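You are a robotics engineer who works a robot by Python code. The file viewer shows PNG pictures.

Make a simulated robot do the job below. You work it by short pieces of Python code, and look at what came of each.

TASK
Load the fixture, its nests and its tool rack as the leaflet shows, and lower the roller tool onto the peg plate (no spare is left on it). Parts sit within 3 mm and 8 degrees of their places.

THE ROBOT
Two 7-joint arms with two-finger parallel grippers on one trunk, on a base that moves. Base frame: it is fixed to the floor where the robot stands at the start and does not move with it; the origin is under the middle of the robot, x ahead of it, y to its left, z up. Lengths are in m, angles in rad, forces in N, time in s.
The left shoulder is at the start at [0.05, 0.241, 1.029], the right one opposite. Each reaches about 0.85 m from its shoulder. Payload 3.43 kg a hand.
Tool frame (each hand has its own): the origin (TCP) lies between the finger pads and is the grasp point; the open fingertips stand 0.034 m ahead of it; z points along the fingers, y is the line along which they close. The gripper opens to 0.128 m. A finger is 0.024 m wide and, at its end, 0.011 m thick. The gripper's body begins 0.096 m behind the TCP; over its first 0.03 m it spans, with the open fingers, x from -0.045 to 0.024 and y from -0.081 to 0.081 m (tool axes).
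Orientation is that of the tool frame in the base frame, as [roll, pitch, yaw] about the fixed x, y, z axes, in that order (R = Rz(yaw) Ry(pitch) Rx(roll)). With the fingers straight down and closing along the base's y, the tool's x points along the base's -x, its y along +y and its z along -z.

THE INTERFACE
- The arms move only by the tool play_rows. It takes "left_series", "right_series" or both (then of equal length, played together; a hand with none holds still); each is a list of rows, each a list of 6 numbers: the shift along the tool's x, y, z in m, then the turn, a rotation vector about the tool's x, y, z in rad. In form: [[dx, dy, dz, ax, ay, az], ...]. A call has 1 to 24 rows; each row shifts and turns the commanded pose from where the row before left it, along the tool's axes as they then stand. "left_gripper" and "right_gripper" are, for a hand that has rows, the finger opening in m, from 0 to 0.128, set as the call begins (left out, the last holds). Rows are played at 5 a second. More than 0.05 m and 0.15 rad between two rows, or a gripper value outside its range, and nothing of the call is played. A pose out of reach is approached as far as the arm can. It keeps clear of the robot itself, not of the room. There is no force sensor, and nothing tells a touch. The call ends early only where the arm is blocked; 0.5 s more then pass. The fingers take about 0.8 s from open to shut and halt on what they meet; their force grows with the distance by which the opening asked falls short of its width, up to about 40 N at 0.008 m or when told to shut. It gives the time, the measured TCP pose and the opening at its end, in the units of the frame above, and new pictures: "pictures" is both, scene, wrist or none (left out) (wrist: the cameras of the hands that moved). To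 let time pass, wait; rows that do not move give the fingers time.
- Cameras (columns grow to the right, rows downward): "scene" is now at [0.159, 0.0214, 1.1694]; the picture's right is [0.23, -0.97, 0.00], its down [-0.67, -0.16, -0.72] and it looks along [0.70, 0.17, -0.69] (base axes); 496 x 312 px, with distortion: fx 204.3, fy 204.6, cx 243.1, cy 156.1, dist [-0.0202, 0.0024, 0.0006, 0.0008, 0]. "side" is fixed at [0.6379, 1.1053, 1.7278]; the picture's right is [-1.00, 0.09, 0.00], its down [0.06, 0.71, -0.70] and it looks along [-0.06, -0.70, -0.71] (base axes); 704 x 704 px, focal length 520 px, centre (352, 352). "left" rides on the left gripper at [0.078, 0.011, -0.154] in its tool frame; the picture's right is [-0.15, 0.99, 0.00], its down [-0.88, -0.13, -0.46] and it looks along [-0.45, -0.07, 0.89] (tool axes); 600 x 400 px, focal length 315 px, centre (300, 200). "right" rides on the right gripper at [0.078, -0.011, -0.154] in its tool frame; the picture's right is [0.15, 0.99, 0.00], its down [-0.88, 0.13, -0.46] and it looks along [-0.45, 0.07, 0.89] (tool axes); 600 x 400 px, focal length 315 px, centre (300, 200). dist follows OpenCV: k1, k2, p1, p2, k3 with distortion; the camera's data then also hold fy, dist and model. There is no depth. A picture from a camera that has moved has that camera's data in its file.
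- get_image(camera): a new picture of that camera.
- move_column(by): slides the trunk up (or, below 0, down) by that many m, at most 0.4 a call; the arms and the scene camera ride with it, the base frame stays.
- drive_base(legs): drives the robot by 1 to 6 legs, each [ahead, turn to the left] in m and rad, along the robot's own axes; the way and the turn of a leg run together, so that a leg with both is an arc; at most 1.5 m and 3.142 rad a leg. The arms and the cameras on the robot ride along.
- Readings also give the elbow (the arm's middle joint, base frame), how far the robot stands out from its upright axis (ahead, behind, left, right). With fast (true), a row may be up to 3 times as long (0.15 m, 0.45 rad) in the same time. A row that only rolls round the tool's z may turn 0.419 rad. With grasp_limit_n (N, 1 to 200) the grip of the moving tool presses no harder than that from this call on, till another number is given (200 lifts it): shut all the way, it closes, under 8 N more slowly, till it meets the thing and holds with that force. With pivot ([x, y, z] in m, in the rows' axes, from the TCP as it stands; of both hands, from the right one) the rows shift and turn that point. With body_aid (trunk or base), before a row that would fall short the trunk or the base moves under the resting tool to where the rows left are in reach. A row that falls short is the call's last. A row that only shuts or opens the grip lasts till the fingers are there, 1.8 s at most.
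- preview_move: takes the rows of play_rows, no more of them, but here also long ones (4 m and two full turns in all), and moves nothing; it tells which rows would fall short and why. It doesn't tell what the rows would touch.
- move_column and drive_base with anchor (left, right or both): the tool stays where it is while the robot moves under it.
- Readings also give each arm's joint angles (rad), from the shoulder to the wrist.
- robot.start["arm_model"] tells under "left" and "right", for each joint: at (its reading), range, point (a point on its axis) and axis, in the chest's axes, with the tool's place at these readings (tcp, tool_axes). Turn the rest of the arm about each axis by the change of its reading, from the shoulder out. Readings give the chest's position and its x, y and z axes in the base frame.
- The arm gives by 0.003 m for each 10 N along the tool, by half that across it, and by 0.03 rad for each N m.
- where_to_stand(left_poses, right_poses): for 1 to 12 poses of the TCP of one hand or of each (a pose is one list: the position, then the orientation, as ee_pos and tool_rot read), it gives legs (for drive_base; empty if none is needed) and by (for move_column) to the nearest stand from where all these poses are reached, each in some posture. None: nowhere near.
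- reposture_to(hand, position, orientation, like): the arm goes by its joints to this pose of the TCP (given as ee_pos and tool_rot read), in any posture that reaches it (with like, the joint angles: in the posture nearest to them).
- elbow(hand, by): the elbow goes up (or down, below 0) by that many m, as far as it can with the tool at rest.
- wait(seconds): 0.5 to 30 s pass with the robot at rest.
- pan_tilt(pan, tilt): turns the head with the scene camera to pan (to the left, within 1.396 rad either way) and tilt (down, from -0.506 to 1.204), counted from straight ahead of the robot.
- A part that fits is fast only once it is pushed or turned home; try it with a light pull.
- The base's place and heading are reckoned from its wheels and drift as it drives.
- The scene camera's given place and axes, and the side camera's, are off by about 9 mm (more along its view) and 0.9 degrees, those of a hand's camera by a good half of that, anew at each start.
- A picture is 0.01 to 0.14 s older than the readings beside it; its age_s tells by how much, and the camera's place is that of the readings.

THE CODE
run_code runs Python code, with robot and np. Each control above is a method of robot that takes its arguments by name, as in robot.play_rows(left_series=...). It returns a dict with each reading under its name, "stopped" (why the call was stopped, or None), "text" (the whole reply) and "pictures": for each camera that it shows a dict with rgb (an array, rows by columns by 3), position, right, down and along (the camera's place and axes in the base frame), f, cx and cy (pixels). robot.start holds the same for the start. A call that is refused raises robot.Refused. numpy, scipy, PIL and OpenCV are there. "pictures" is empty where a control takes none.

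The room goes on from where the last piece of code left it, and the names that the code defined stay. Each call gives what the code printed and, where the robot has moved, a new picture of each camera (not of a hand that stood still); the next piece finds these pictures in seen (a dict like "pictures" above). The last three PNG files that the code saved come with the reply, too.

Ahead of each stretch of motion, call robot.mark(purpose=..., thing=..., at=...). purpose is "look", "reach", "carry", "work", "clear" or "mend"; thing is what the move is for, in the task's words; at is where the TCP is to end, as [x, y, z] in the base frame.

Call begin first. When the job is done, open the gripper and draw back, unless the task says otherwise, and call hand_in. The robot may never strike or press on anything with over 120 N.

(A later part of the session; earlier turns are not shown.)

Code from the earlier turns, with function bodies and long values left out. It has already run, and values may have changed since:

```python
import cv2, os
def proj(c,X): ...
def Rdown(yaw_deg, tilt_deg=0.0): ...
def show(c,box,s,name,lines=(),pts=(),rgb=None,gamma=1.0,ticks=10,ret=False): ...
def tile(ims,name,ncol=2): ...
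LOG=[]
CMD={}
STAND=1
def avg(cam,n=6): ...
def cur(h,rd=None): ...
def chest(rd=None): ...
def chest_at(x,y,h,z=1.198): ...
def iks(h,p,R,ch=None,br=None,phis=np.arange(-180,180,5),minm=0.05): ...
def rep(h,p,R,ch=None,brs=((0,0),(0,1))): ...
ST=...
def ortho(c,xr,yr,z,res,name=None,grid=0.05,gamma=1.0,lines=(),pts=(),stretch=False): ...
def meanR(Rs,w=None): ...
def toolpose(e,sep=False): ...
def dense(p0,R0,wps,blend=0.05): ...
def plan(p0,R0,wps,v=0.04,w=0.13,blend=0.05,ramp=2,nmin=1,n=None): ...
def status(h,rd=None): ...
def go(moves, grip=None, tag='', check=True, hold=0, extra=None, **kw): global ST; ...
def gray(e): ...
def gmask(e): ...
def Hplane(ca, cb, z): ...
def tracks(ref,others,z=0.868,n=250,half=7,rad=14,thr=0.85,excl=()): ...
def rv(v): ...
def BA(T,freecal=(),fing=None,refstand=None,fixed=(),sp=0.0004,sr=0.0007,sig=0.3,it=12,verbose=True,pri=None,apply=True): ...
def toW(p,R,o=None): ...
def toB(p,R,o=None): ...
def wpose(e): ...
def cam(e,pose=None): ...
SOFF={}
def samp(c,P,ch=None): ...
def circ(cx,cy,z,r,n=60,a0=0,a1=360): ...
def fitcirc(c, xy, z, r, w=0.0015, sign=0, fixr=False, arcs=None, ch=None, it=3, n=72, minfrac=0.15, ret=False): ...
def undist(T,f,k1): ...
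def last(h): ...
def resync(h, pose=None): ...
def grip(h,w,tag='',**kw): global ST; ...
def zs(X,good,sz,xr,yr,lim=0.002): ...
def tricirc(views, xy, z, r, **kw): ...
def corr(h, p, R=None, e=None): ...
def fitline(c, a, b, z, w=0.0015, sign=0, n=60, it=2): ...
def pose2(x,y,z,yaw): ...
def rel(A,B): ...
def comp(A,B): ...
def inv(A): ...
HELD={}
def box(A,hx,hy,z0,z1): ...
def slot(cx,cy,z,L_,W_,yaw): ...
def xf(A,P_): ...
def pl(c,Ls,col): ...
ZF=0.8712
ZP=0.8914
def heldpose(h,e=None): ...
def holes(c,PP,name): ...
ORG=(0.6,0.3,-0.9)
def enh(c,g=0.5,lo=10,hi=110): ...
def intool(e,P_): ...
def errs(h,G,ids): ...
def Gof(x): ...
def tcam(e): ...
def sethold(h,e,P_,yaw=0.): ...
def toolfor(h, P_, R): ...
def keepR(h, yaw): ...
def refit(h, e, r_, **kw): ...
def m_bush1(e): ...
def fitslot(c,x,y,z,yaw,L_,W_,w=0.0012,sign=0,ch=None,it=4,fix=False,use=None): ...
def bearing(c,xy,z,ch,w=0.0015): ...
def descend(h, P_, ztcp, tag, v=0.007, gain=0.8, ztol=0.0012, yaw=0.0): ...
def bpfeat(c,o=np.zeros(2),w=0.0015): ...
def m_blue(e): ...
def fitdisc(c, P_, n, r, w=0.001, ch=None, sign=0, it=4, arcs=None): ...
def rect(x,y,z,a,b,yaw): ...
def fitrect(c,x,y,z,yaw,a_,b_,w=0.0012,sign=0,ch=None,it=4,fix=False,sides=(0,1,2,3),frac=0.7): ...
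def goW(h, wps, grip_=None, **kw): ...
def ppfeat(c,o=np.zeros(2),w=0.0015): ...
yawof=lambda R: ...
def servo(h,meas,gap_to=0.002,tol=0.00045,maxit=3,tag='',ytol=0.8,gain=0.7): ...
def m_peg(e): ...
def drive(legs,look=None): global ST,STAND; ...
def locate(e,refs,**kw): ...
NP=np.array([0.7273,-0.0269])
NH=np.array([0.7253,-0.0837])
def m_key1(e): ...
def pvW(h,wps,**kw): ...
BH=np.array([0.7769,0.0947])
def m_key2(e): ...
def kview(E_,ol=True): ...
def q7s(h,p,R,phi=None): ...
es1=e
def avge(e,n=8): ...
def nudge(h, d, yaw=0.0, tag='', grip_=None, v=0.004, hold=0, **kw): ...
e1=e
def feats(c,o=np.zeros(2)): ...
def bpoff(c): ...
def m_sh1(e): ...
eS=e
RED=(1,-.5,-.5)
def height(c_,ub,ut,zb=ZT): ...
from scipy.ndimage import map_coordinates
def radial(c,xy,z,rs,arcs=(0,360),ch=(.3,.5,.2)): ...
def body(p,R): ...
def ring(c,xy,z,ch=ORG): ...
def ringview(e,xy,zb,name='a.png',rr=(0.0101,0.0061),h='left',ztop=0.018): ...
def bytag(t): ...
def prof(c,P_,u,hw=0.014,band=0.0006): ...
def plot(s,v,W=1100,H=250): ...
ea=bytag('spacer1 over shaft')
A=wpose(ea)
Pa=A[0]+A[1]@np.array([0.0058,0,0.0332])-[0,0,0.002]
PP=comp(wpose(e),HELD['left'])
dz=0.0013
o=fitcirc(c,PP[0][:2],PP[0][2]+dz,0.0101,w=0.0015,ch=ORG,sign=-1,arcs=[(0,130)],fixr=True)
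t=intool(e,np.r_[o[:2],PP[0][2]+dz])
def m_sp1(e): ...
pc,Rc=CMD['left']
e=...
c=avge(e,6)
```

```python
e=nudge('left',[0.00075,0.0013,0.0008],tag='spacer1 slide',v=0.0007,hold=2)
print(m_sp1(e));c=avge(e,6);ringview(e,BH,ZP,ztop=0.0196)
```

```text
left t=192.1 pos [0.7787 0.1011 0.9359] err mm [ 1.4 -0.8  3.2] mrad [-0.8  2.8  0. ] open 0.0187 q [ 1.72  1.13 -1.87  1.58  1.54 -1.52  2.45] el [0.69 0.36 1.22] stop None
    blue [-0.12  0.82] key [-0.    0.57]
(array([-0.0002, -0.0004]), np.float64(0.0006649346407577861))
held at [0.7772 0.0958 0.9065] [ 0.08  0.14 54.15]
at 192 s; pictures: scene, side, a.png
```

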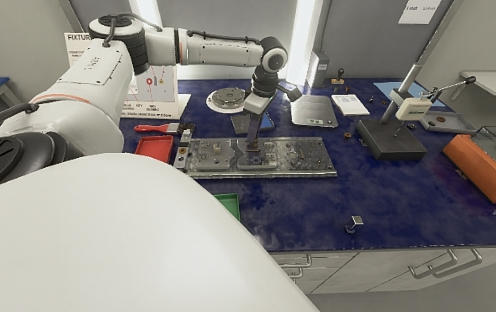

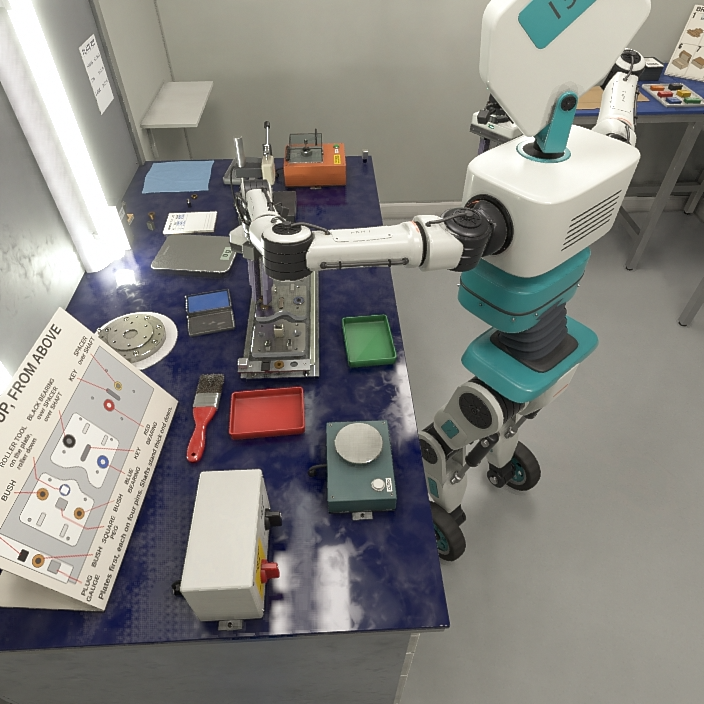

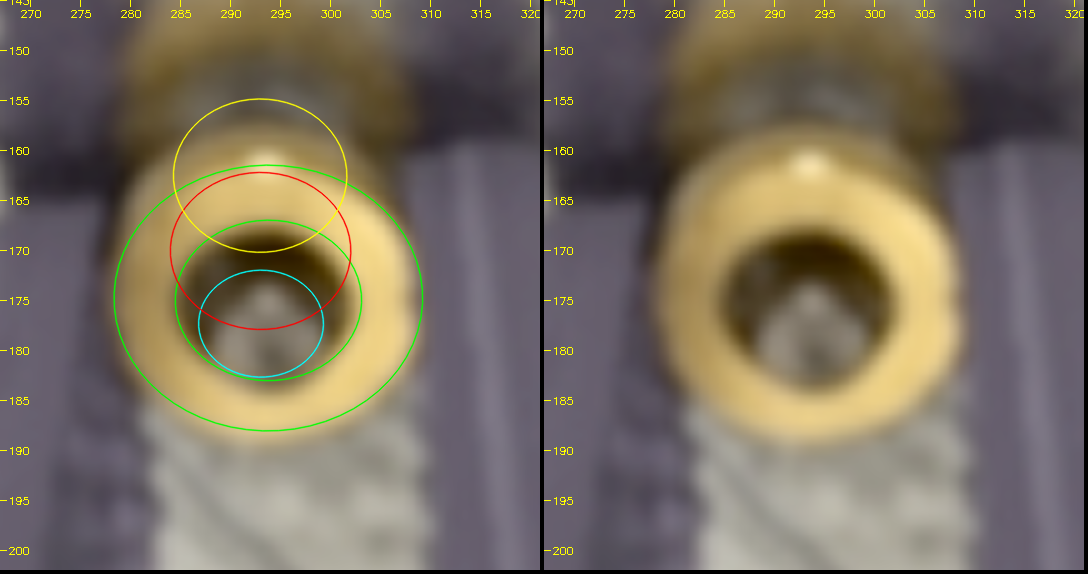

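```python
e=nudge('left',[-0.0005,-0.0009,0.001],tag='spacer1 loosened',grip_=0.026,v=0.001,hold=3)
print(m_sp1(e));c=avge(e,8);ringview(e,BH,ZP,ztop=0.0196)
```

```text
left t=194.3 pos [0.7786 0.1007 0.9357] err mm [2.1 0.6 1.6] mrad [-0.9  2.2  0.8] open 0.0257 q [ 1.72  1.13 -1.87  1.58  1.54 -1.52  2.45] el [0.69 0.36 1.22] stop None
    blue [0.25 1.2 ] key [0.13 1.34]
(array([-0.0001, -0.0001]), np.float64(0.00019901283678092074))
held at [0.7773 0.096  0.906 ] [ 0.06  0.13 54.18]
at 194 s; pictures: scene, left, side, a.png
```

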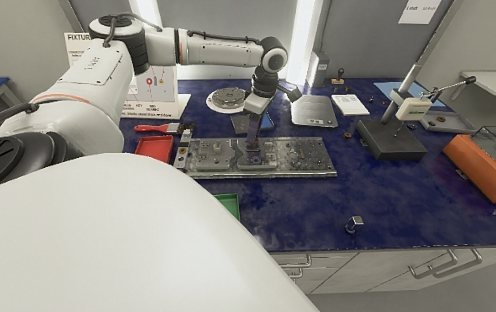

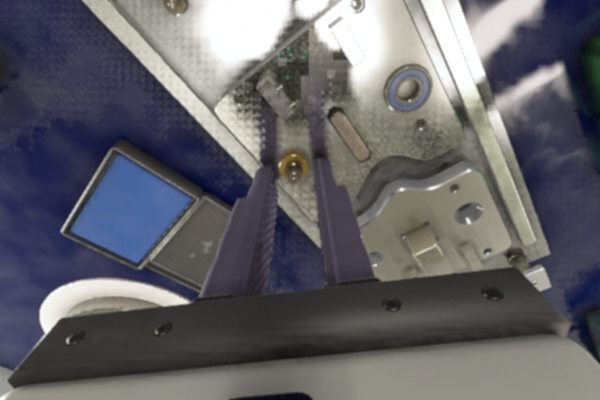

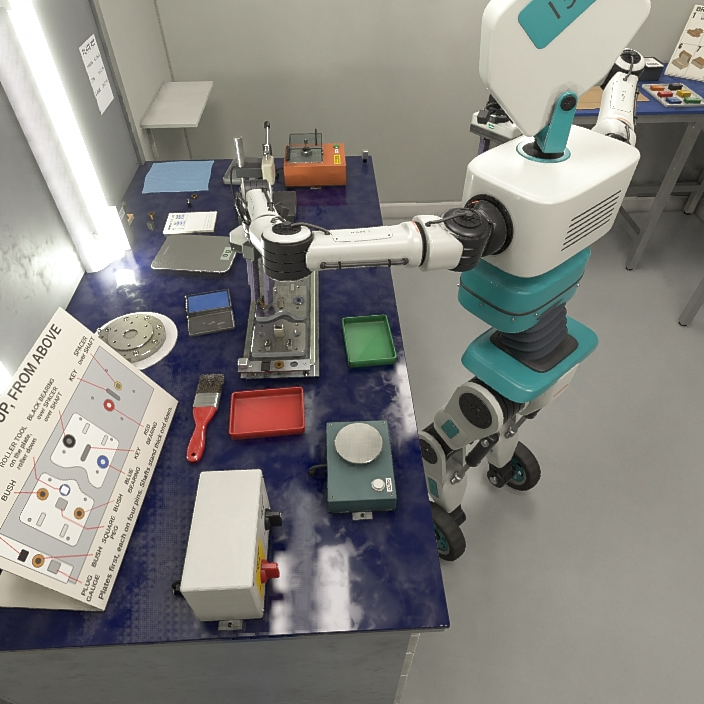

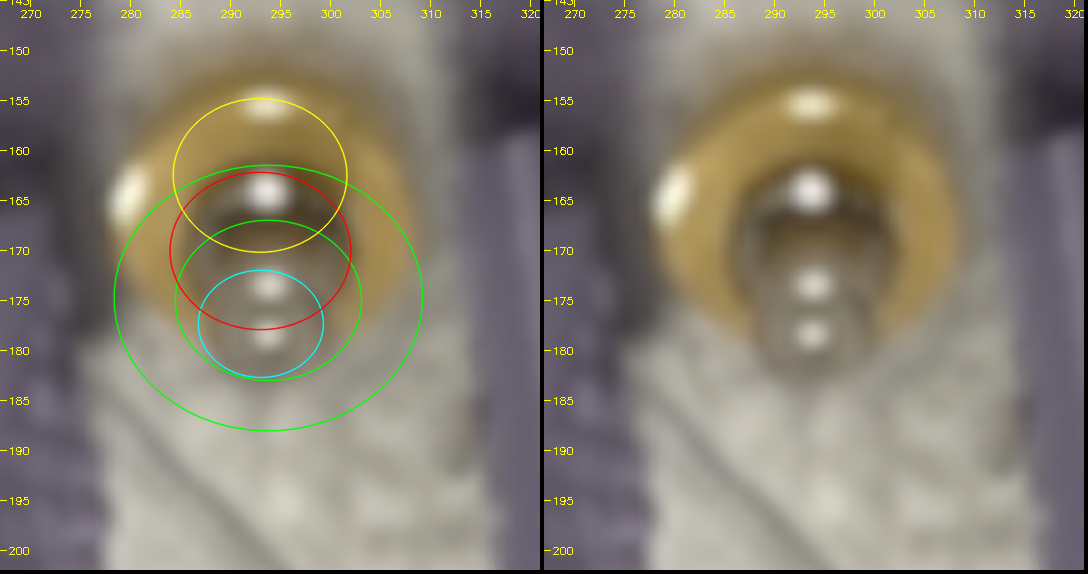

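```python
RB=np.array([0.8556,0.5813,0.8663]);R1=Rdown(272)
pw,Rw=toW(*CMD['left'],SOFF[STAND])
wps=[(pw+[0,0,0.06],Rw,0.035),(np.array([0.85,0.50,0.985]),Rdown(270),0.04),(np.r_[RB[:2],0.94],R1,0.01),(np.r_[RB[:2],0.925],R1)]
print(pvW('left',wps+[(np.r_[RB[:2],0.898],R1),(np.r_[RB[:2],0.97],R1),(np.r_[NP,0.97],Rdown(250)),(np.r_[NP,0.907],Rdown(250))]))
robot.mark(purpose='reach',thing='red bearing',at=list(toB(np.r_[RB[:2],0.898],R1)[0]))
e=goW('left',wps,0.042,tag='over red',v=0.04,hold=1)
c=avge(e,4);b=bearing(c,RB[:2],RB[2],RED);print(b,intool(e,np.r_[b[0][:2],RB[2]]))
```

```text
every row is in reach
left t=198.2 pos [0.8561 0.5855 0.9255] err mm [ 1.9 -1.3  0.8] mrad [ 2.6  4.3 -2.9] open 0.0421 q [ 1.97  2.02 -1.78  1.09  1.35 -1.63  1.65] el [0.56 0.58 1.15] stop None
(array([0.8551, 0.5824, 0.0121, 0.0001]), array([0.8551, 0.5822, 0.0144, 0.0001])) [-0.0021  0.002   0.0598]
at 198 s; pictures: scene, left, side
```

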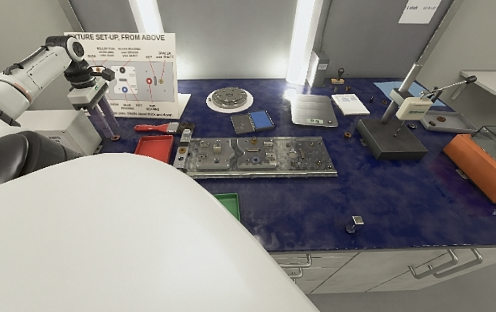

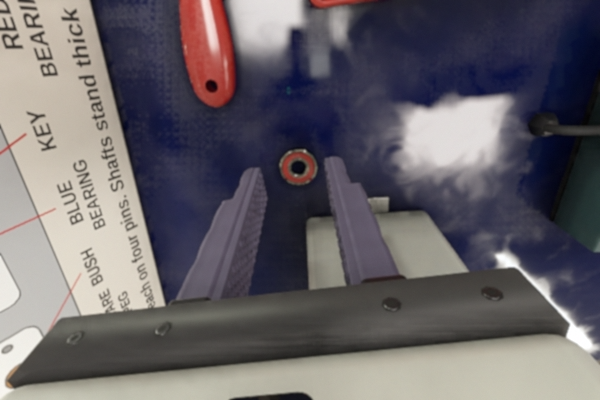

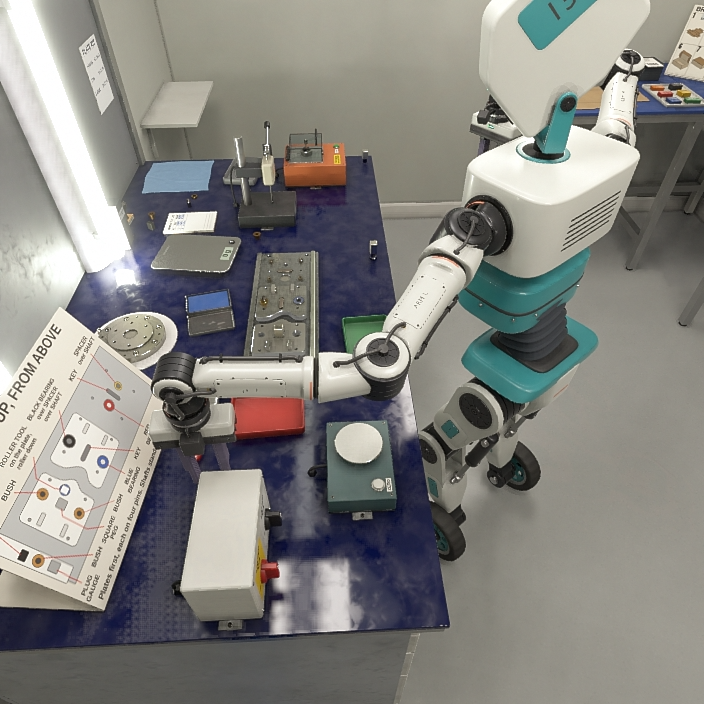

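```python
e=nudge('left',[-0.0013,0.0008,-0.0272],tag='at red',v=0.009,hold=1)
A=wpose(e);c=cam(e);b=bearing(c,RB[:2],RB[2],RED);t=intool(e,np.r_[b[0][:2],RB[2]]);print(A[0],t)
if abs(A[0][2]-0.8977)>0.001:
    e=nudge('left',[0,0,0.8977-A[0][2]],tag='at red',hold=0);A=wpose(e);print(A[0])
if abs(t[0])<0.004 and abs(t[1])<0.003 and abs(A[0][2]-0.8977)<0.0013:
    e=grip('left',0.0,'red gripped');c=avge(e,6);b=bearing(c,RB[:2],RB[2],RED);t=intool(e,np.r_[b[0][:2],RB[2]]);print(wpose(e)[0],b,t)
u=proj(c,RB);show(c,(u[0]-45,u[1]-35,u[0]+45,u[1]+35),10,'a.png',ticks=5,lines=[(proj(c,circ(*b[0][:2],RB[2],r_)),(0,255,0)) for r_ in(0.012,0.006)])
```

```text
left t=199.6 pos [0.8555 0.586  0.8985] err mm [ 2.6 -1.3  0.8] mrad [ 2.   3.  -3.2] open 0.0421 q [ 2.    2.02 -1.88  1.07  1.37 -1.55  1.64] el [0.55 0.57 1.14] stop None
[0.8567 0.5812 0.8987] [-0.0005  0.0008  0.0324]
left t=200.8 pos [0.8554 0.586  0.8986] err mm [ 2.3 -1.1  0.7] mrad [ 1.8  3.2 -2.7] open 0.027 q [ 2.    2.03 -1.88  1.07  1.37 -1.55  1.64] el [0.55 0.57 1.14] stop None
[0.8565 0.5814 0.8986] (array([0.8566, 0.5819, 0.0121, 0.0001]), array([0.8565, 0.5819, 0.0145, 0.0001])) [-0.0005 -0.0002  0.0323]
at 201 s; pictures: scene, left, side, a.png
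```

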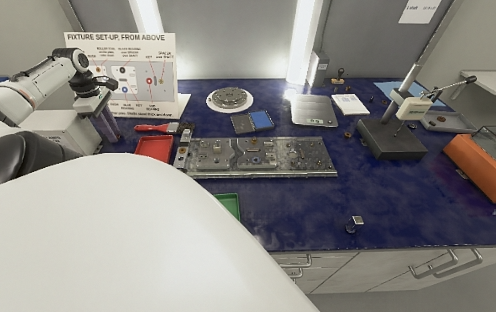

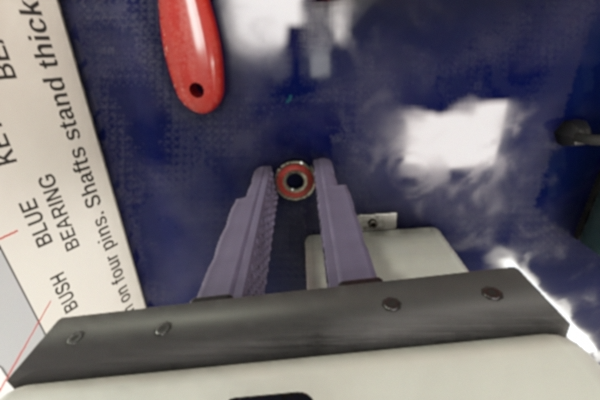

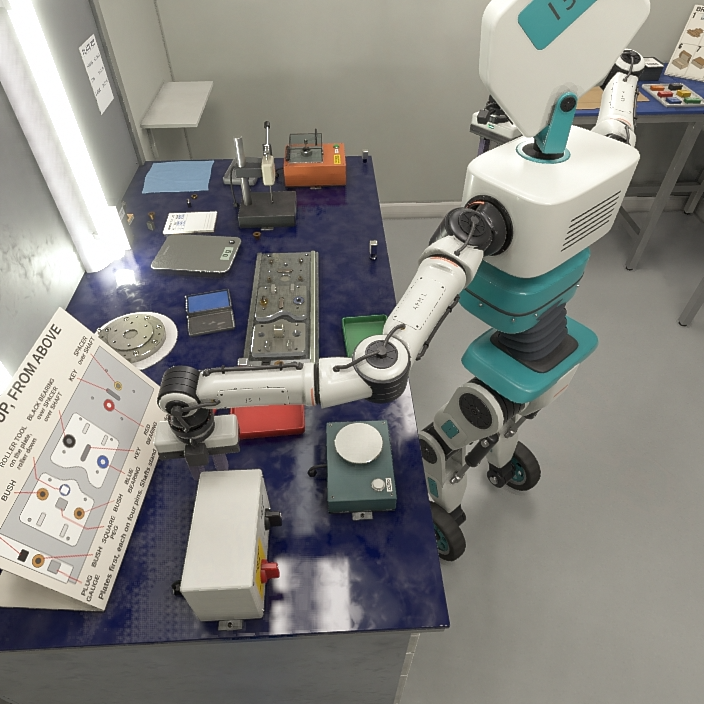

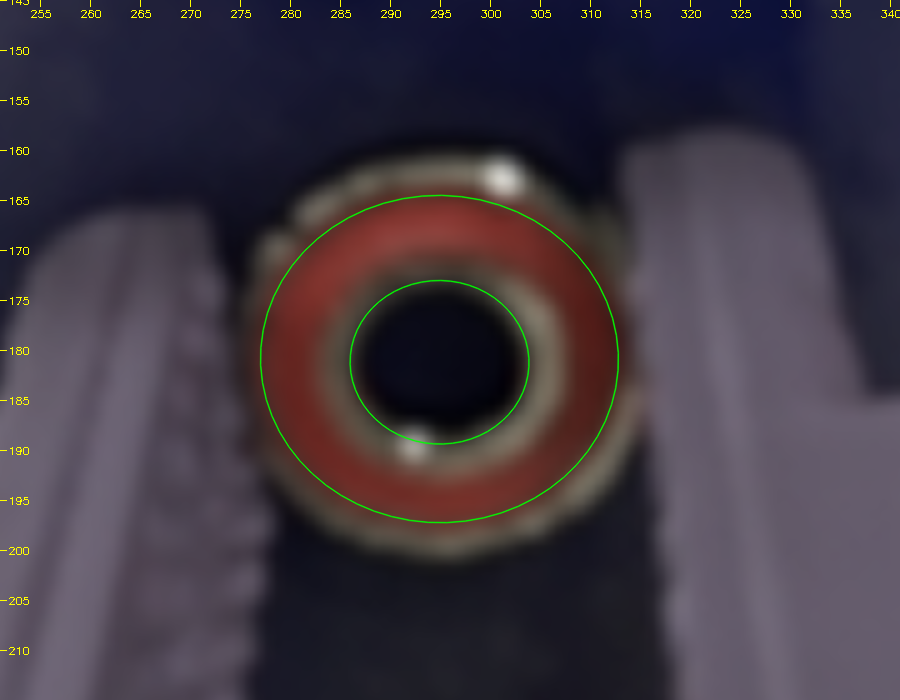

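```python
A=wpose(e);t[1]=-0.0001;HELD['left']=(t,A[1].T)
Rk=keepR('left',252)
robot.mark(purpose='carry',thing='red bearing',at=list(toB(*toolfor('left',np.r_[NP,ZF+0.004],Rk))[0]))
pw,Rw=toW(*CMD['left'],SOFF[STAND])
wps=[(pw+[0,0,0.06],Rw,0.035),(np.array([0.82,0.45,0.99]),keepR('left',268),0.05),(toolfor('left',np.r_[NP+[0.004,0.01],0.95],Rk)[0],Rk,0.03),(toolfor('left',np.r_[NP,ZF+0.0075+0.025],Rk)[0],Rk)]
print(pvW('left',wps))
e=goW('left',wps,tag='red over nest',v=0.04,hold=1)
c=avge(e,8);PP=heldpose('left',e);print(refit('left',e,0.012,w=0.001,ch=RED,sign=-1))
ortho(enh(c,0.9,20,240),(0.67,0.79),(-0.12,0.01),ZF,0.00013,'a.png',grid=0.01,lines=[(circ(*NP,ZF,0.0142),(0,255,0)),(circ(*NH,ZF,0.0063),(0,255,0))])
```

```text
every row is in reach
left t=205.4 pos [ 0.7302 -0.022   0.9369] err mm [2.  1.  0.8] mrad [-4.2  0.4  2.1] open 0.027 q [ 1.66  0.85 -1.8   1.4   1.66 -1.42  2.75] el [0.69 0.27 1.22] stop None
held at [ 0.7292 -0.0261  0.9046] [ -0.27  -0.04 -19.71]
held refit r=12.07 shift in tool mm [-0.21 -0.02 -0.  ]
[ 0.7293 -0.0259  0.9046]
at 205 s; pictures: scene, left, side, a.png
```

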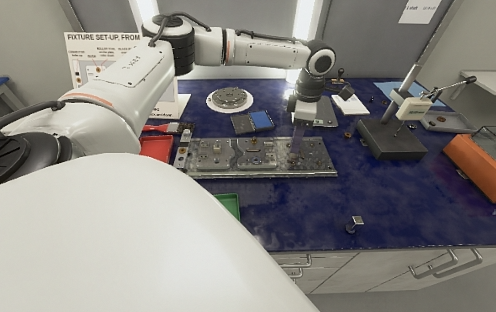

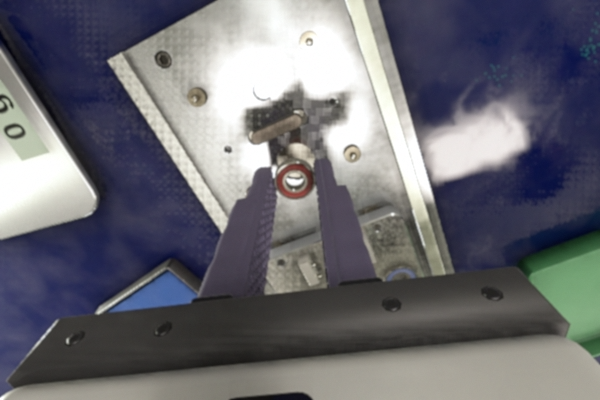

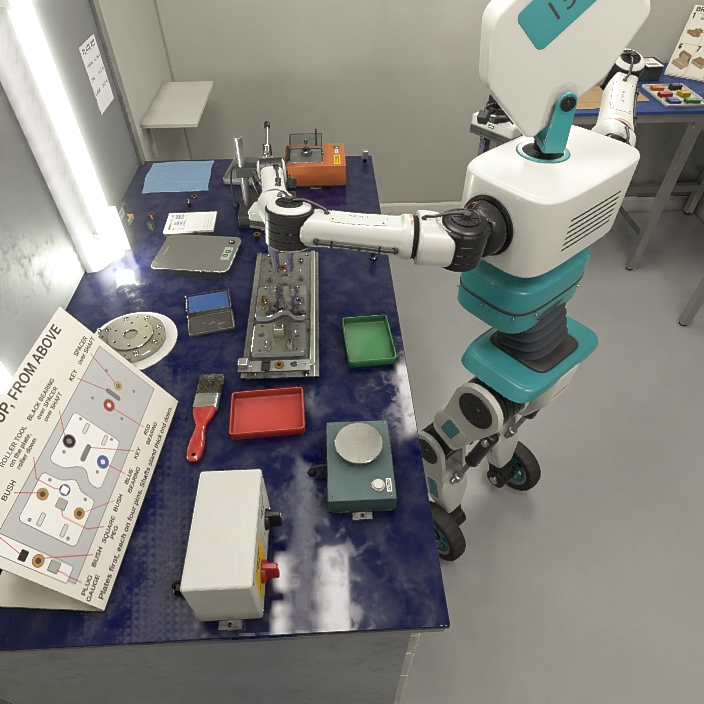

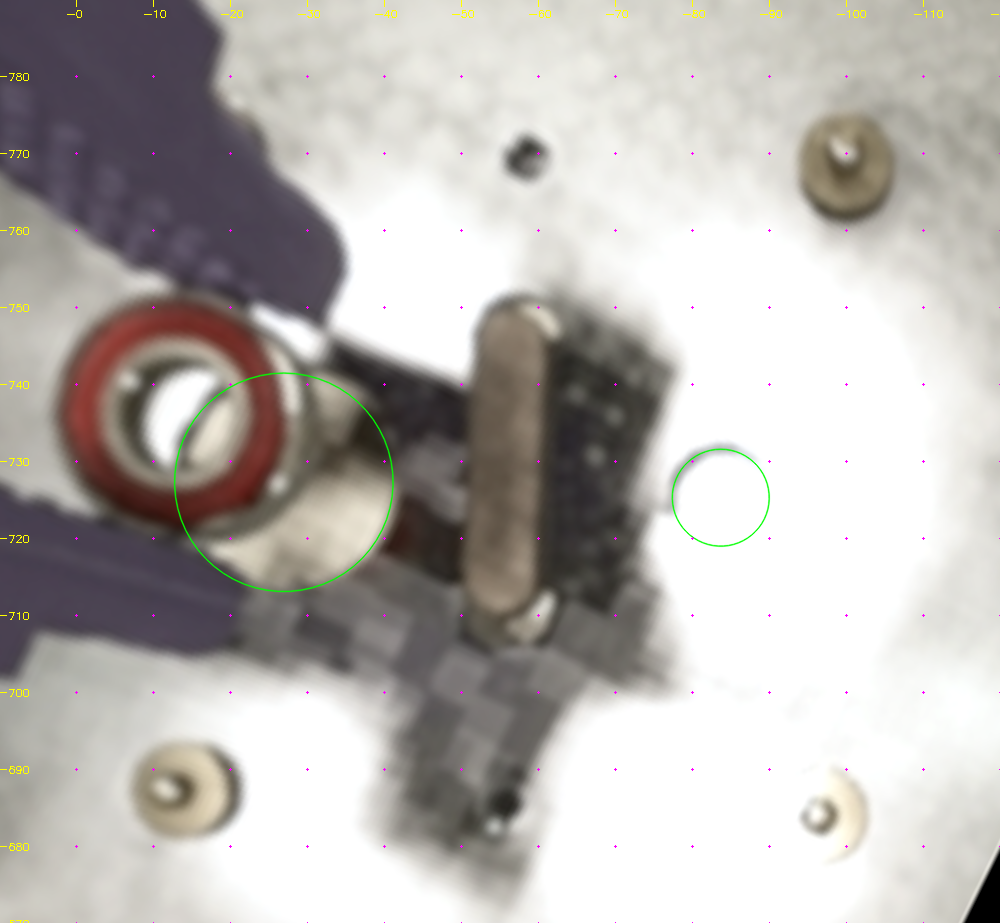

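```python
KEYC=(1,-.3,-.7)
def nestf(c):
    o={}
    o['hA']=fitcirc(c,(0.7693,-0.0583),ZF,0.0028,w=0.001,sign=1)
    o['pB']=fitcirc(c,(0.7675,-0.0995),ZF+0.004,0.0062,w=0.0012,sign=1)
    o['pC']=fitcirc(c,(0.6868,-0.0155),ZF+0.004,0.0065,w=0.0012,sign=1)
    o['key']=fitslot(c,0.729,-0.0565,ZF+0.002,-2.4,0.040,0.0094,w=0.0008,ch=(1,0,-1),sign=-1,fix=True)
    return o
for nm,c_ in [('now',c),('es1',cam(es1)),('e1',cam(e1))]:
    o=nestf(c_);print(nm,{k:np.round(v[:3]*[1000,1000,1000 if k!='key' else 1],2) for k,v in o.items()})
    if nm!='now': print('  pocket',np.round(fitcirc(c_,NP,ZF,0.0142,w=0.001)*1000,2))
f=fitcirc(c,NP,ZF,0.0142,w=0.001,sign=-1,arcs=[(150,265),(300,345)],fixr=True);print('pocket now',np.round(f*1000,2))
f=fitcirc(c,NP,ZF,0.0142,w=0.001,sign=-1,arcs=[(150,265),(300,345)]);print('pocket now',np.round(f*1000,2))
tile([ortho(enh(c_,0.9,20,240),(0.70,0.76),(-0.07,-0.005),ZF,0.00012,grid=0.01,lines=[(circ(*NP,ZF,0.0142),(0,255,0))]) for c_ in (cam(es1),cam(e1))],'a.png')
```

```text
now {'hA': array([769.26, -58.59,   2.7 ]), 'pB': array([ 766.76, -100.08,    6.72]), 'pC': array([687.27, -15.8 ,   6.82]), 'key': array([729.99, -56.31,  -3.14])}
es1 {'hA': array([769.16, -58.5 ,   3.29]), 'pB': array([ 766.52, -100.05,    6.61]), 'pC': array([686.95, -15.77,   6.96]), 'key': array([728.56, -56.09,  -2.5 ])}
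  pocket [727.43 -26.65  14.34   0.16]
e1 {'hA': array([769.47, -58.53,   3.14]), 'pB': array([767.07, -99.76,   6.19]), 'pC': array([686.47, -14.93,   6.44]), 'key': array([729.21, -55.94,  -2.65])}
  pocket [727.98 -26.81  14.48   0.07]
pocket now [727.89 -27.73  14.2    0.13]
pocket now [727.95 -27.62  14.31   0.12]
at 205 s; pictures: a.png
```

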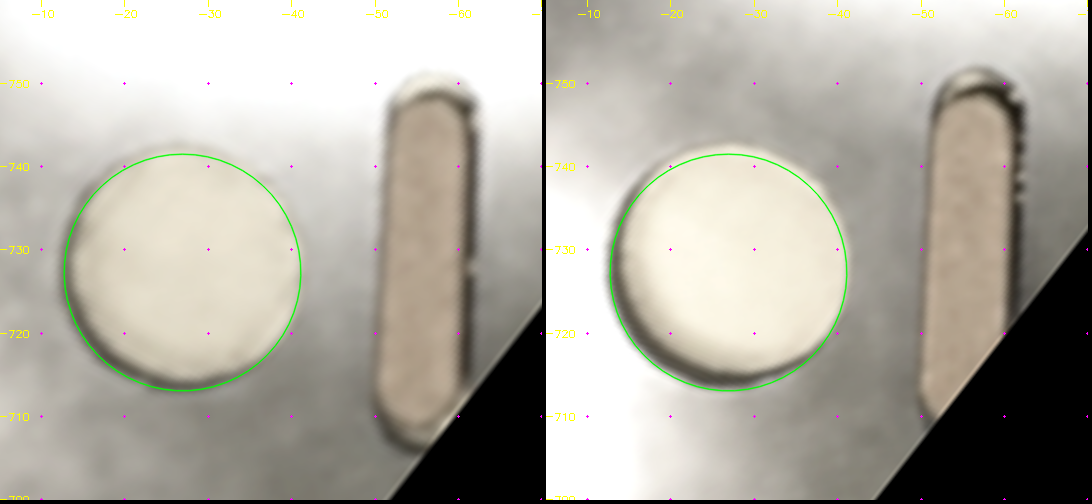

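```python
NREF=nestf(c);NP2=np.array([0.7277,-0.0268])
HELD['left']=(HELD['left'][0]+[-0.0001,0,0],HELD['left'][1])
def nestoff(c):
    o=nestf(c);D=np.array([o[k][:2]-NREF[k][:2] for k in o]);print('    ',np.round(D*1000,2).tolist());return np.median(D,0)
def m_red(e):
    PP=comp(wpose(e),HELD['left']);return NP2+nestoff(cam(e))-PP[0][:2],PP[0][2]-0.0075-ZF
e=goW('left',[(toolfor('left',np.r_[NP2-[0.001,0.0003],ZF+0.0075+0.003],Rk)[0],Rk)],tag='red low',v=0.007,hold=2)
print(servo('left',m_red,gap_to=0.0014,tol=0.00035,maxit=2,tag='red',gain=0.6))
e=last('left');c=avge(e,4);PP=heldpose('left',e);o=nestoff(c)
u=proj(c,PP[0]);L=[(proj(c,circ(*PP[0],0.012)),(0,255,0)),(proj(c,circ(*PP[0][:2],PP[0][2]-0.0075,0.014)),(255,255,0)),(proj(c,circ(*(NP2+o),ZF,0.0145)),(0,255,255))]
tile([show(enh(c,0.8,10,220),(u[0]-30,u[1]-33,u[0]+30,u[1]+27),9,None,ticks=5,lines=L_) for L_ in (L,[])],'a.png')
```

```text
left t=207.0 pos [ 0.7299 -0.0234  0.9152] err mm [ 2.3 -0.1  1.1] mrad [-4.1  0.4  2.1] open 0.027 q [ 1.62  0.84 -1.81  1.38  1.65 -1.38  2.75] el [0.69 0.27 1.2 ] stop None
     [[-0.36, -0.01], [-0.47, -0.25], [-0.67, -0.2], [-1.07, 0.01]]
  off mm [-1.46  0.68] gap 4.0 yaw 0.00
left t=207.9 pos [ 0.7306 -0.0249  0.9127] err mm [ 3.9 -1.5  1.8] mrad [-5.3 -0.1  2.9] open 0.027 q [ 1.62  0.84 -1.81  1.38  1.64 -1.38  2.75] el [0.69 0.27 1.2 ] stop None
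     [[0.62, -0.35], [-0.54, -0.62], [0.23, -0.6], [0.4, -0.7]]
  off mm [-1.61  0.65] gap 2.1 yaw 0.00
left t=208.7 pos [ 0.7279 -0.0225  0.9122] err mm [2.1 0.2 2. ] mrad [-4.9  0.1  2.8] open 0.027 q [ 1.62  0.85 -1.81  1.4   1.64 -1.38  2.76] el [0.69 0.27 1.2 ] stop None
     [[-0.55, -0.41], [1.41, 1.93], [-0.64, -0.49], [-0.86, -0.43]]
  off mm [ 0.65 -0.95] gap 1.4 yaw 0.00
(False, array([ 0.0007, -0.0009]), np.float64(0.001447148619350025))
held at [ 0.7265 -0.0263  0.8801] [ -0.28  -0.08 -19.7 ]
     [[-0.57, -0.43], [1.51, 1.78], [-0.65, -0.53], [-1.4, -0.33]]
at 209 s; pictures: scene, left, side, a.png
```

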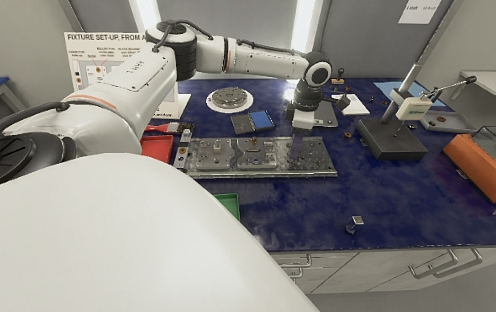

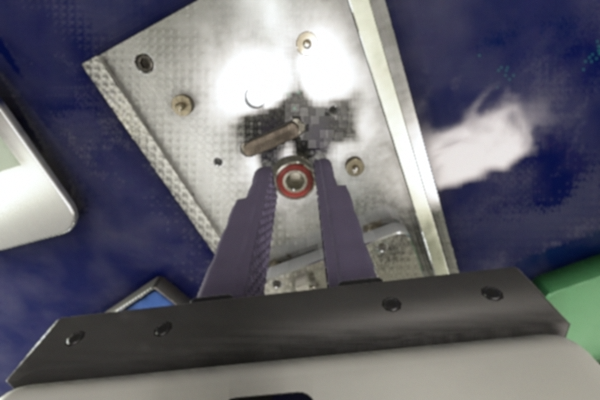

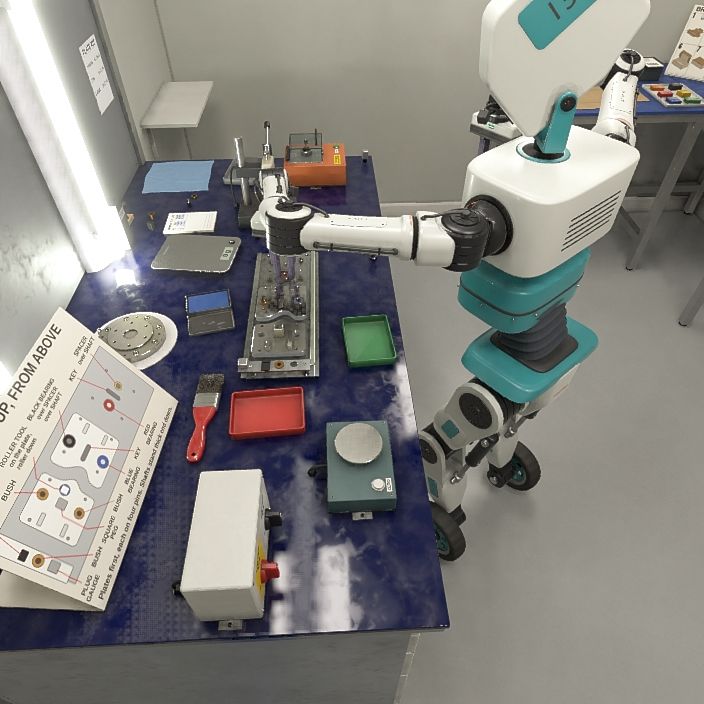

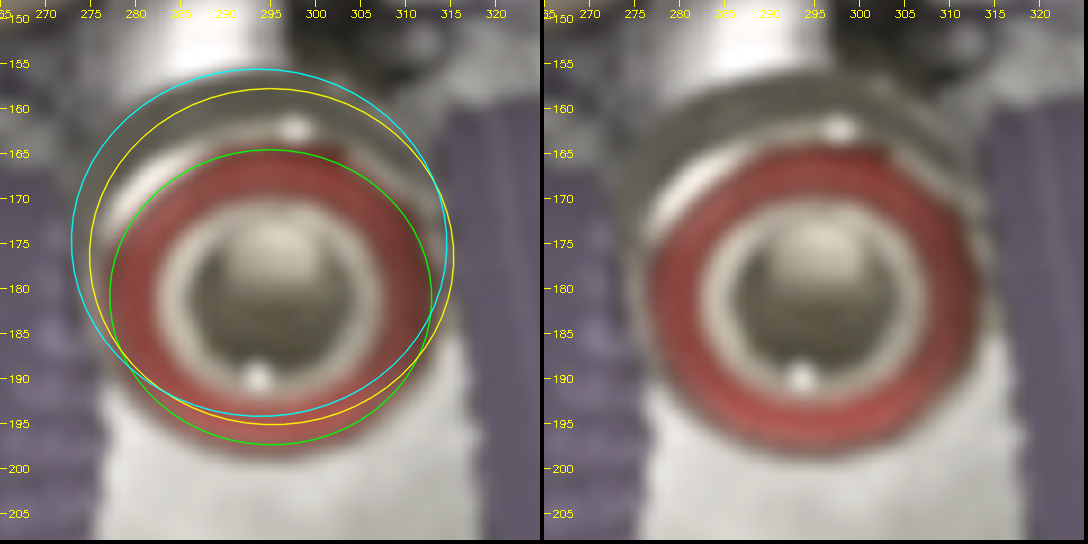

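```python
def nestoff(c):
    o=nestf(c);D=np.array([o[k][:2]-NREF[k][:2] for k in o]);print('    ',np.round(D*1000,2).tolist());return (D[0]+D[2])/2
e=nudge('left',[0.0003,-0.00045,-0.0004],tag='red fine',v=0.003,hold=1)
d,gap=m_red(e);print(d,gap)
if np.hypot(*d)<0.0006:
    e=nudge('left',[d[0]*0.6,d[1]*0.6,-gap-0.0028],tag='red in',v=0.002,hold=1);print(m_red(e))
c=avge(e,4);PP=heldpose('left',e);o=nestoff(c)
u=proj(c,PP[0]);L=[(proj(c,circ(*PP[0],0.012)),(0,255,0)),(proj(c,circ(*PP[0][:2],PP[0][2]-0.0075,0.014)),(255,255,0)),(proj(c,circ(*(NP2+o),ZF,0.0145)),(0,255,255))]
tile([show(enh(c,0.8,10,220),(u[0]-30,u[1]-33,u[0]+30,u[1]+27),9,None,ticks=5,lines=L_) for L_ in (L,[])],'a.png')
```

```text
left t=209.2 pos [ 0.7291 -0.0233  0.9126] err mm [ 2.6 -0.6  2.6] mrad [-5.   2.3  2.4] open 0.027 q [ 1.62  0.84 -1.81  1.39  1.64 -1.38  2.76] el [0.69 0.27 1.2 ] stop None
     [[-0.44, -0.08], [-0.28, 0.11], [-0.67, -0.07], [-0.9, 0.03]]
[-0.0003  0.0003] 0.0018312130790121284
left t=210.5 pos [ 0.7296 -0.0233  0.9071] err mm [ 3.5 -0.1  2. ] mrad [-6.3  0.3  2.8] open 0.027 q [ 1.61  0.84 -1.81  1.39  1.64 -1.37  2.76] el [0.69 0.27 1.2 ] stop None
     [[0.57, -0.18], [-0.11, -0.11], [0.23, -0.41], [-0.05, -0.23]]
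(array([-0.0003, -0.0003]), np.float64(-0.00338582862439174))
held at [ 0.7284 -0.0268  0.8753] [ -0.36  -0.06 -19.69]
     [[0.57, -0.19], [0.21, -0.31], [0.24, -0.4], [-0.35, -0.17]]
at 211 s; pictures: scene, left, side, a.png
```

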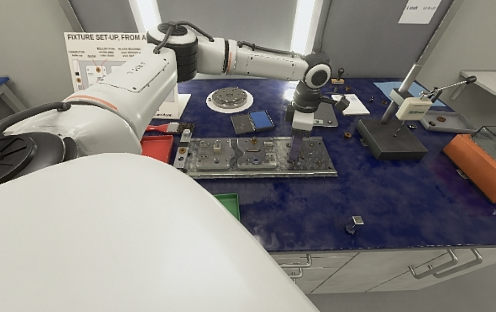

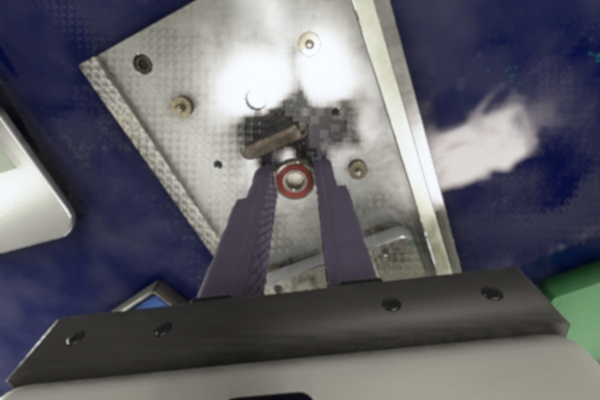

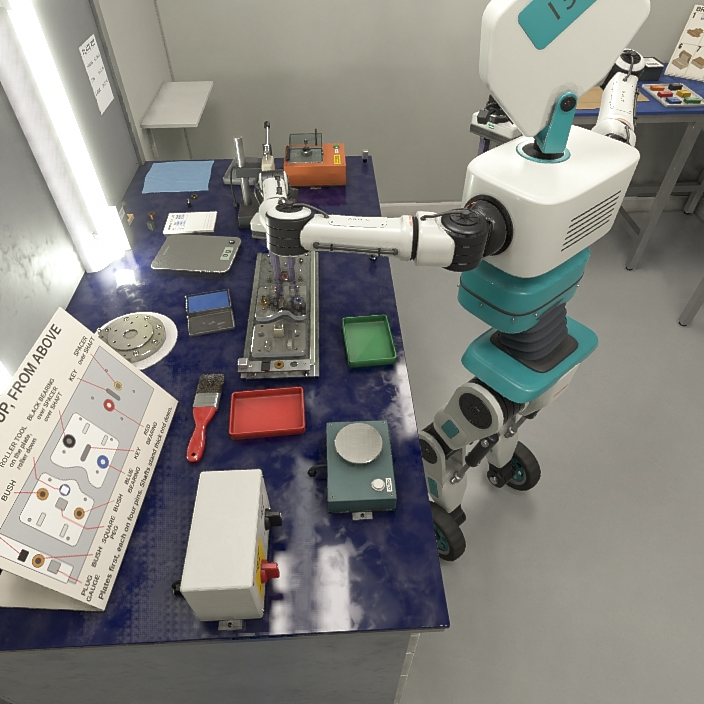

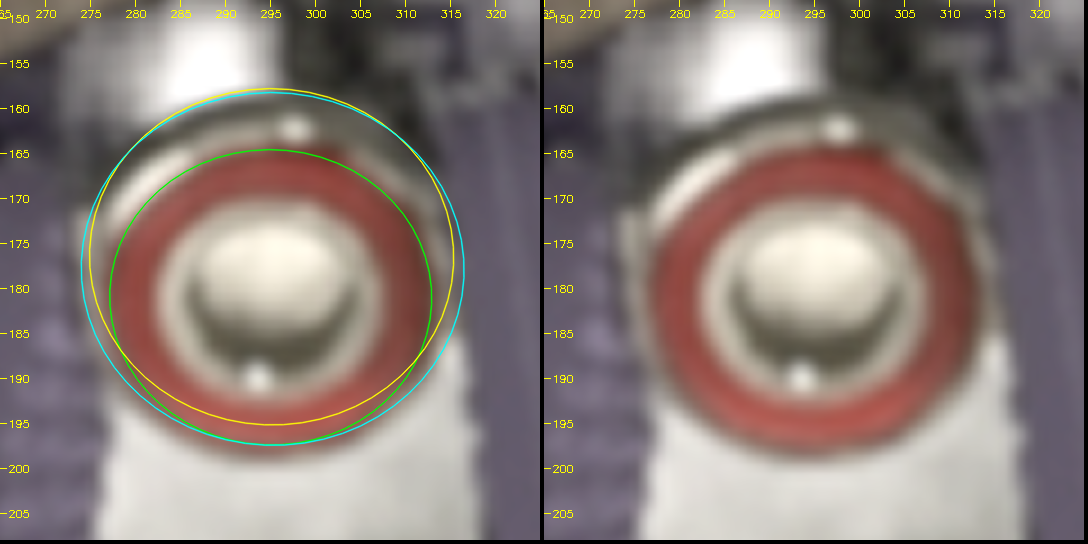

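```python
def armgeo(e):
    rd=e['rd'];h=e['hand'];cp,cR=chest(rd);p,R=cur(h,rd);sh=cp+cR@[0.05,0.2412*(1 if h=='left' else -1),0];W=p-R[:,2]*.236;E=np.array(rd[h+'_elbow'])
    u=(W-sh)/np.linalg.norm(W-sh);o=(E-sh)-u*((E-sh)@u);side=np.cross([0,0,1],u);side/=np.linalg.norm(side);up=np.cross(u,side);Wl=cR.T@(W-sh)
    return '%s d=%.3f az=%4.0f dz=%.3f tilt=%2.0f  left %.3f up %.3f ang %.0f'%(h,np.linalg.norm(W-sh),np.degrees(np.arctan2(Wl[1],Wl[0])),Wl[2],np.degrees(np.arccos(-R[2,2])),o@side,o@up,np.degrees(np.arctan2(abs(o@side),-o@up)))
seen_=set()
for x in LOG:
    if x['tag'] in seen_ or not any(k in x['tag'] for k in ('over','at ')): continue
    seen_.add(x['tag'])
    try: print('%-28s'%x['tag'],armgeo(x))
    except Exception as ex: pass
print(ST['text'])
print([k for k in dir(robot) if not k.startswith('_')])
```

```text
at peg plate                 left d=0.548 az=  33 dz=-0.048 tilt= 2  left 0.129 up 0.036 ang 106
over peg plate again         left d=0.546 az=  37 dz=-0.028 tilt= 0  left 0.133 up 0.034 ang 105
over fixture                 right d=0.555 az=   8 dz=0.079 tilt= 0  left -0.119 up 0.055 ang 115
over bearing plate           right d=0.446 az= -42 dz=-0.026 tilt= 0  left -0.208 up 0.017 ang 95
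at bearing plate             right d=0.449 az= -43 dz=-0.055 tilt= 0  left -0.204 up 0.027 ang 98
bearing plate over pins      right d=0.538 az=   9 dz=-0.021 tilt= 0  left -0.135 up 0.053 ang 111
peg plate over pins          left d=0.569 az= -21 dz=-0.018 tilt= 0  left 0.103 up 0.043 ang 113
over rack                    left d=0.536 az= -15 dz=0.024 tilt= 0  left 0.140 up 0.051 ang 110
at bush1                     left d=0.465 az=  49 dz=-0.057 tilt= 0  left 0.197 up 0.022 ang 96
bush1 over rack              left d=0.549 az= -14 dz=-0.010 tilt= 0  left 0.128 up 0.044 ang 109
over key1                    left d=0.367 az=  38 dz=-0.048 tilt= 0  left 0.244 up 0.014 ang 93
at key1                      left d=0.365 az=  38 dz=-0.065 tilt= 0  left 0.245 up 0.022 ang 95
over blue                    right d=0.406 az=  13 dz=-0.052 tilt= 0  left -0.213 up 0.077 ang 110
at blue                      right d=0.407 az=  13 dz=-0.067 tilt= 0  left -0.216 up 0.077 ang 110
blue over pocket             right d=0.504 az=  15 dz=-0.023 tilt= 0  left -0.162 up 0.058 ang 110
over peg                     right d=0.487 az= -25 dz=-0.030 tilt= 0  left -0.182 up 0.039 ang 102
at peg                       right d=0.489 az= -25 dz=-0.053 tilt= 0  left -0.176 up 0.048 ang 105
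peg over pocket              right d=0.587 az=  25 dz=-0.011 tilt= 0  left -0.079 up 0.026 ang 108
key1 over nest               left d=0.511 az=   7 dz=-0.042 tilt= 0  left 0.160 up 0.051 ang 108
over key2                    left d=0.569 az=  48 dz=-0.049 tilt= 0  left 0.108 up 0.034 ang 108
at key2                      left d=0.577 az=  48 dz=-0.066 tilt= 0  left 0.096 up 0.034 ang 109
key2 over slot               left d=0.422 az=  23 dz=-0.030 tilt= 0  left 0.215 up 0.045 ang 102
over shaft1                  left d=0.571 az=  18 dz=0.003 tilt= 0  left 0.102 up 0.034 ang 109
at shaft1                    left d=0.582 az=  18 dz=-0.058 tilt= 0  left 0.086 up 0.033 ang 111
shaft1 over hole             left d=0.458 az=  25 dz=-0.003 tilt= 0  left 0.196 up 0.040 ang 101
over spacer1                 left d=0.572 az=  85 dz=-0.014 tilt= 8  left 0.103 up -0.025 ang 76
at spacer1                   left d=0.598 az=  86 dz=-0.067 tilt= 8  left 0.065 up -0.004 ang 87
spacer1 over shaft           left d=0.457 az=  21 dz=0.001 tilt= 8  left 0.203 up 0.028 ang 98
over red                     left d=0.544 az=  84 dz=-0.038 tilt= 0  left 0.137 up -0.030 ang 78
at red                       left d=0.546 az=  84 dz=-0.065 tilt= 0  left 0.136 up -0.022 ang 81
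red over nest                left d=0.491 az=  10 dz=-0.027 tilt= 0  left 0.179 up 0.031 ang 100
time: 210.5
left_ee_pos: [0.7296, -0.0233, 0.9071]
left_tool_rot: [3.14, -0.005, -1.877]
left_opening: 0.027
left_joint angles: [1.607, 0.843, -1.808, 1.389, 1.637, -1.367, 2.756]
left_elbow: [0.6852, 0.2676, 1.2013]
right_ee_pos: [0.1645, -0.1956, 1.0611]
right_tool_rot: [3.14, -0.002, 0.638]
right_opening: 0.0347
right_joint angles: [2.176, 1.03, -1.902, 2.194, -1.211, 1.555, -0.483]
right_elbow: [-0.1358, -0.222, 1.2915]
left joints allow a turn about the tool's z of: [5.76, -0.175]
trunk travel left (down, up): [-0.37, 0.031]
robot x, y, heading: [0.1569, 0.2247, -0.957]
stands out: [0.6, 0.28, 0.526, 0.562]
chest position: [0.156, 0.2244, 1.1999]
chest axes: [[0.5771, -0.8167, 0.0], [0.8167, 0.5771, 0.0], [0.0, 0.0, 1.0]]
head pan, tilt: [0.902, 0.799]
['Refused', 'start']
at 211 s; pictures: none, as the robot has not moved
```

```python
hc=avg('scene',12);sc=avg('side',8)
show(hc,(300,40,496,200),6,'a.png',ticks=10)
show(sc,(120,110,390,290),4.4,'b.png',ticks=10)
```

```text
at 211 s; pictures: a.png, b.png
```

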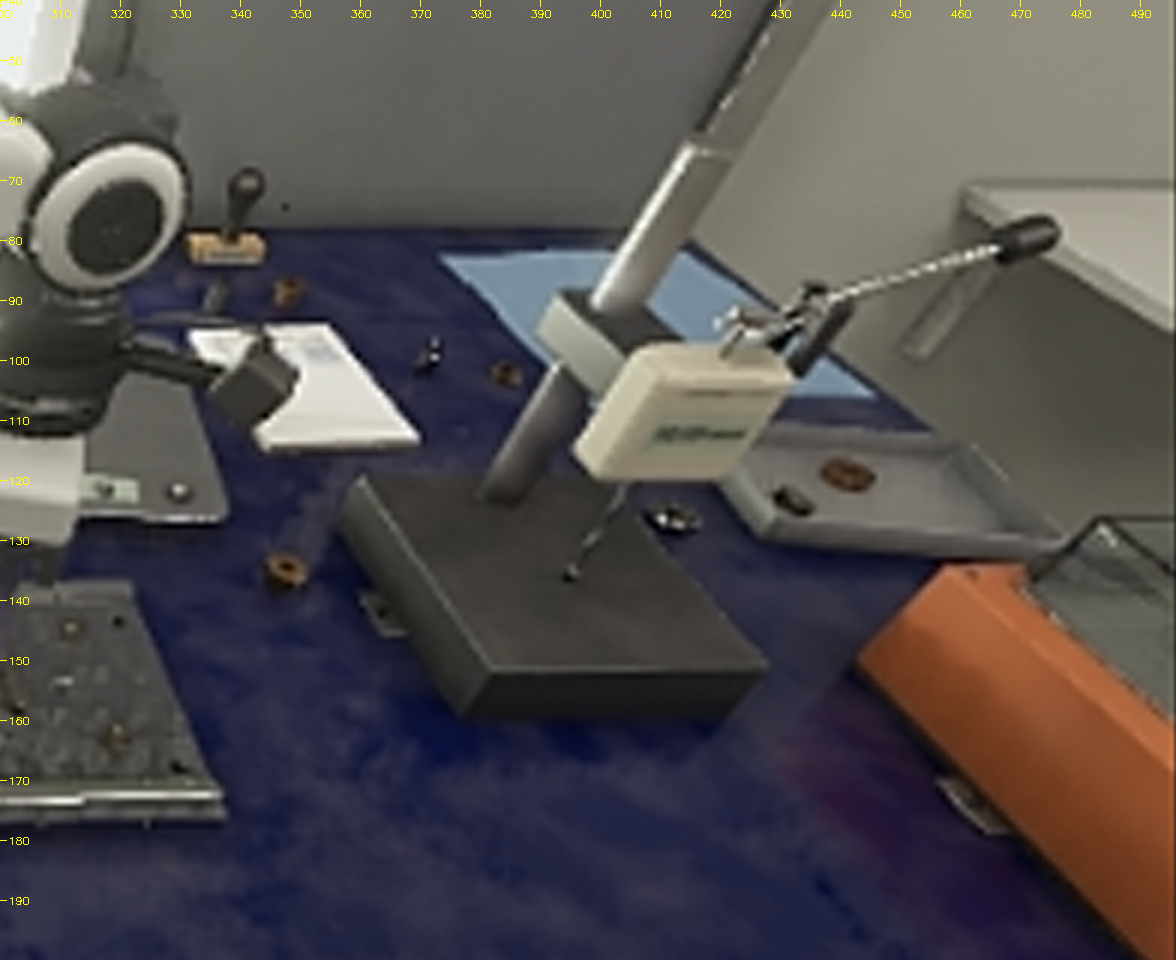

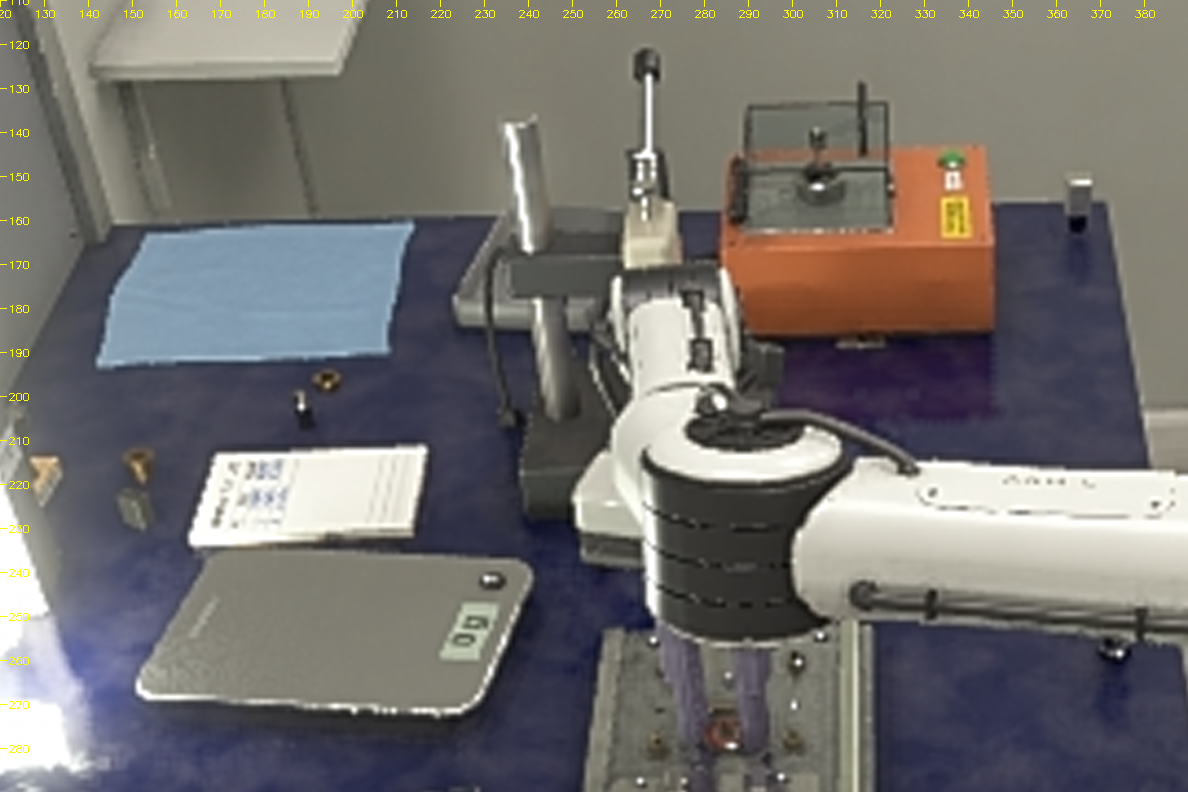

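```python
def views(P,lim=260):
    out=[]
    for e_ in LOG:
        try: c_=cam(e_)
        except Exception as ex: continue
        d=np.array(P)-c_['position']
        if d@c_['along']<0.05: continue
        uv=proj(c_,P)
        if 6<uv[0]<594 and 6<uv[1]<lim: out.append((round(float(np.linalg.norm(d)),3),e_['id'],e_['tag'],e_['hand'],uv.round().tolist()))
    return sorted(out)
Pc=np.array([1.123,-0.31,0.875])
V=views(Pc,300);print(V[:10])
ims=[]
for v in V[:4]:
    c_=cam(LOG[v[1]]);u=proj(c_,Pc);ims.append(show(enh(c_,0.7,10,200),(u[0]-30,u[1]-30,u[0]+30,u[1]+30),7,None,ticks=10))
ims.append(show(enh(sc,0.8,20,170),(136,206,166,236),14,None,ticks=5));ims.append(show(enh(hc,0.8,10,150),(326,76,356,106),14,None,ticks=5))
tile(ims,'a.png',3)
```

```text
[]
at 211 s; pictures: a.png
```

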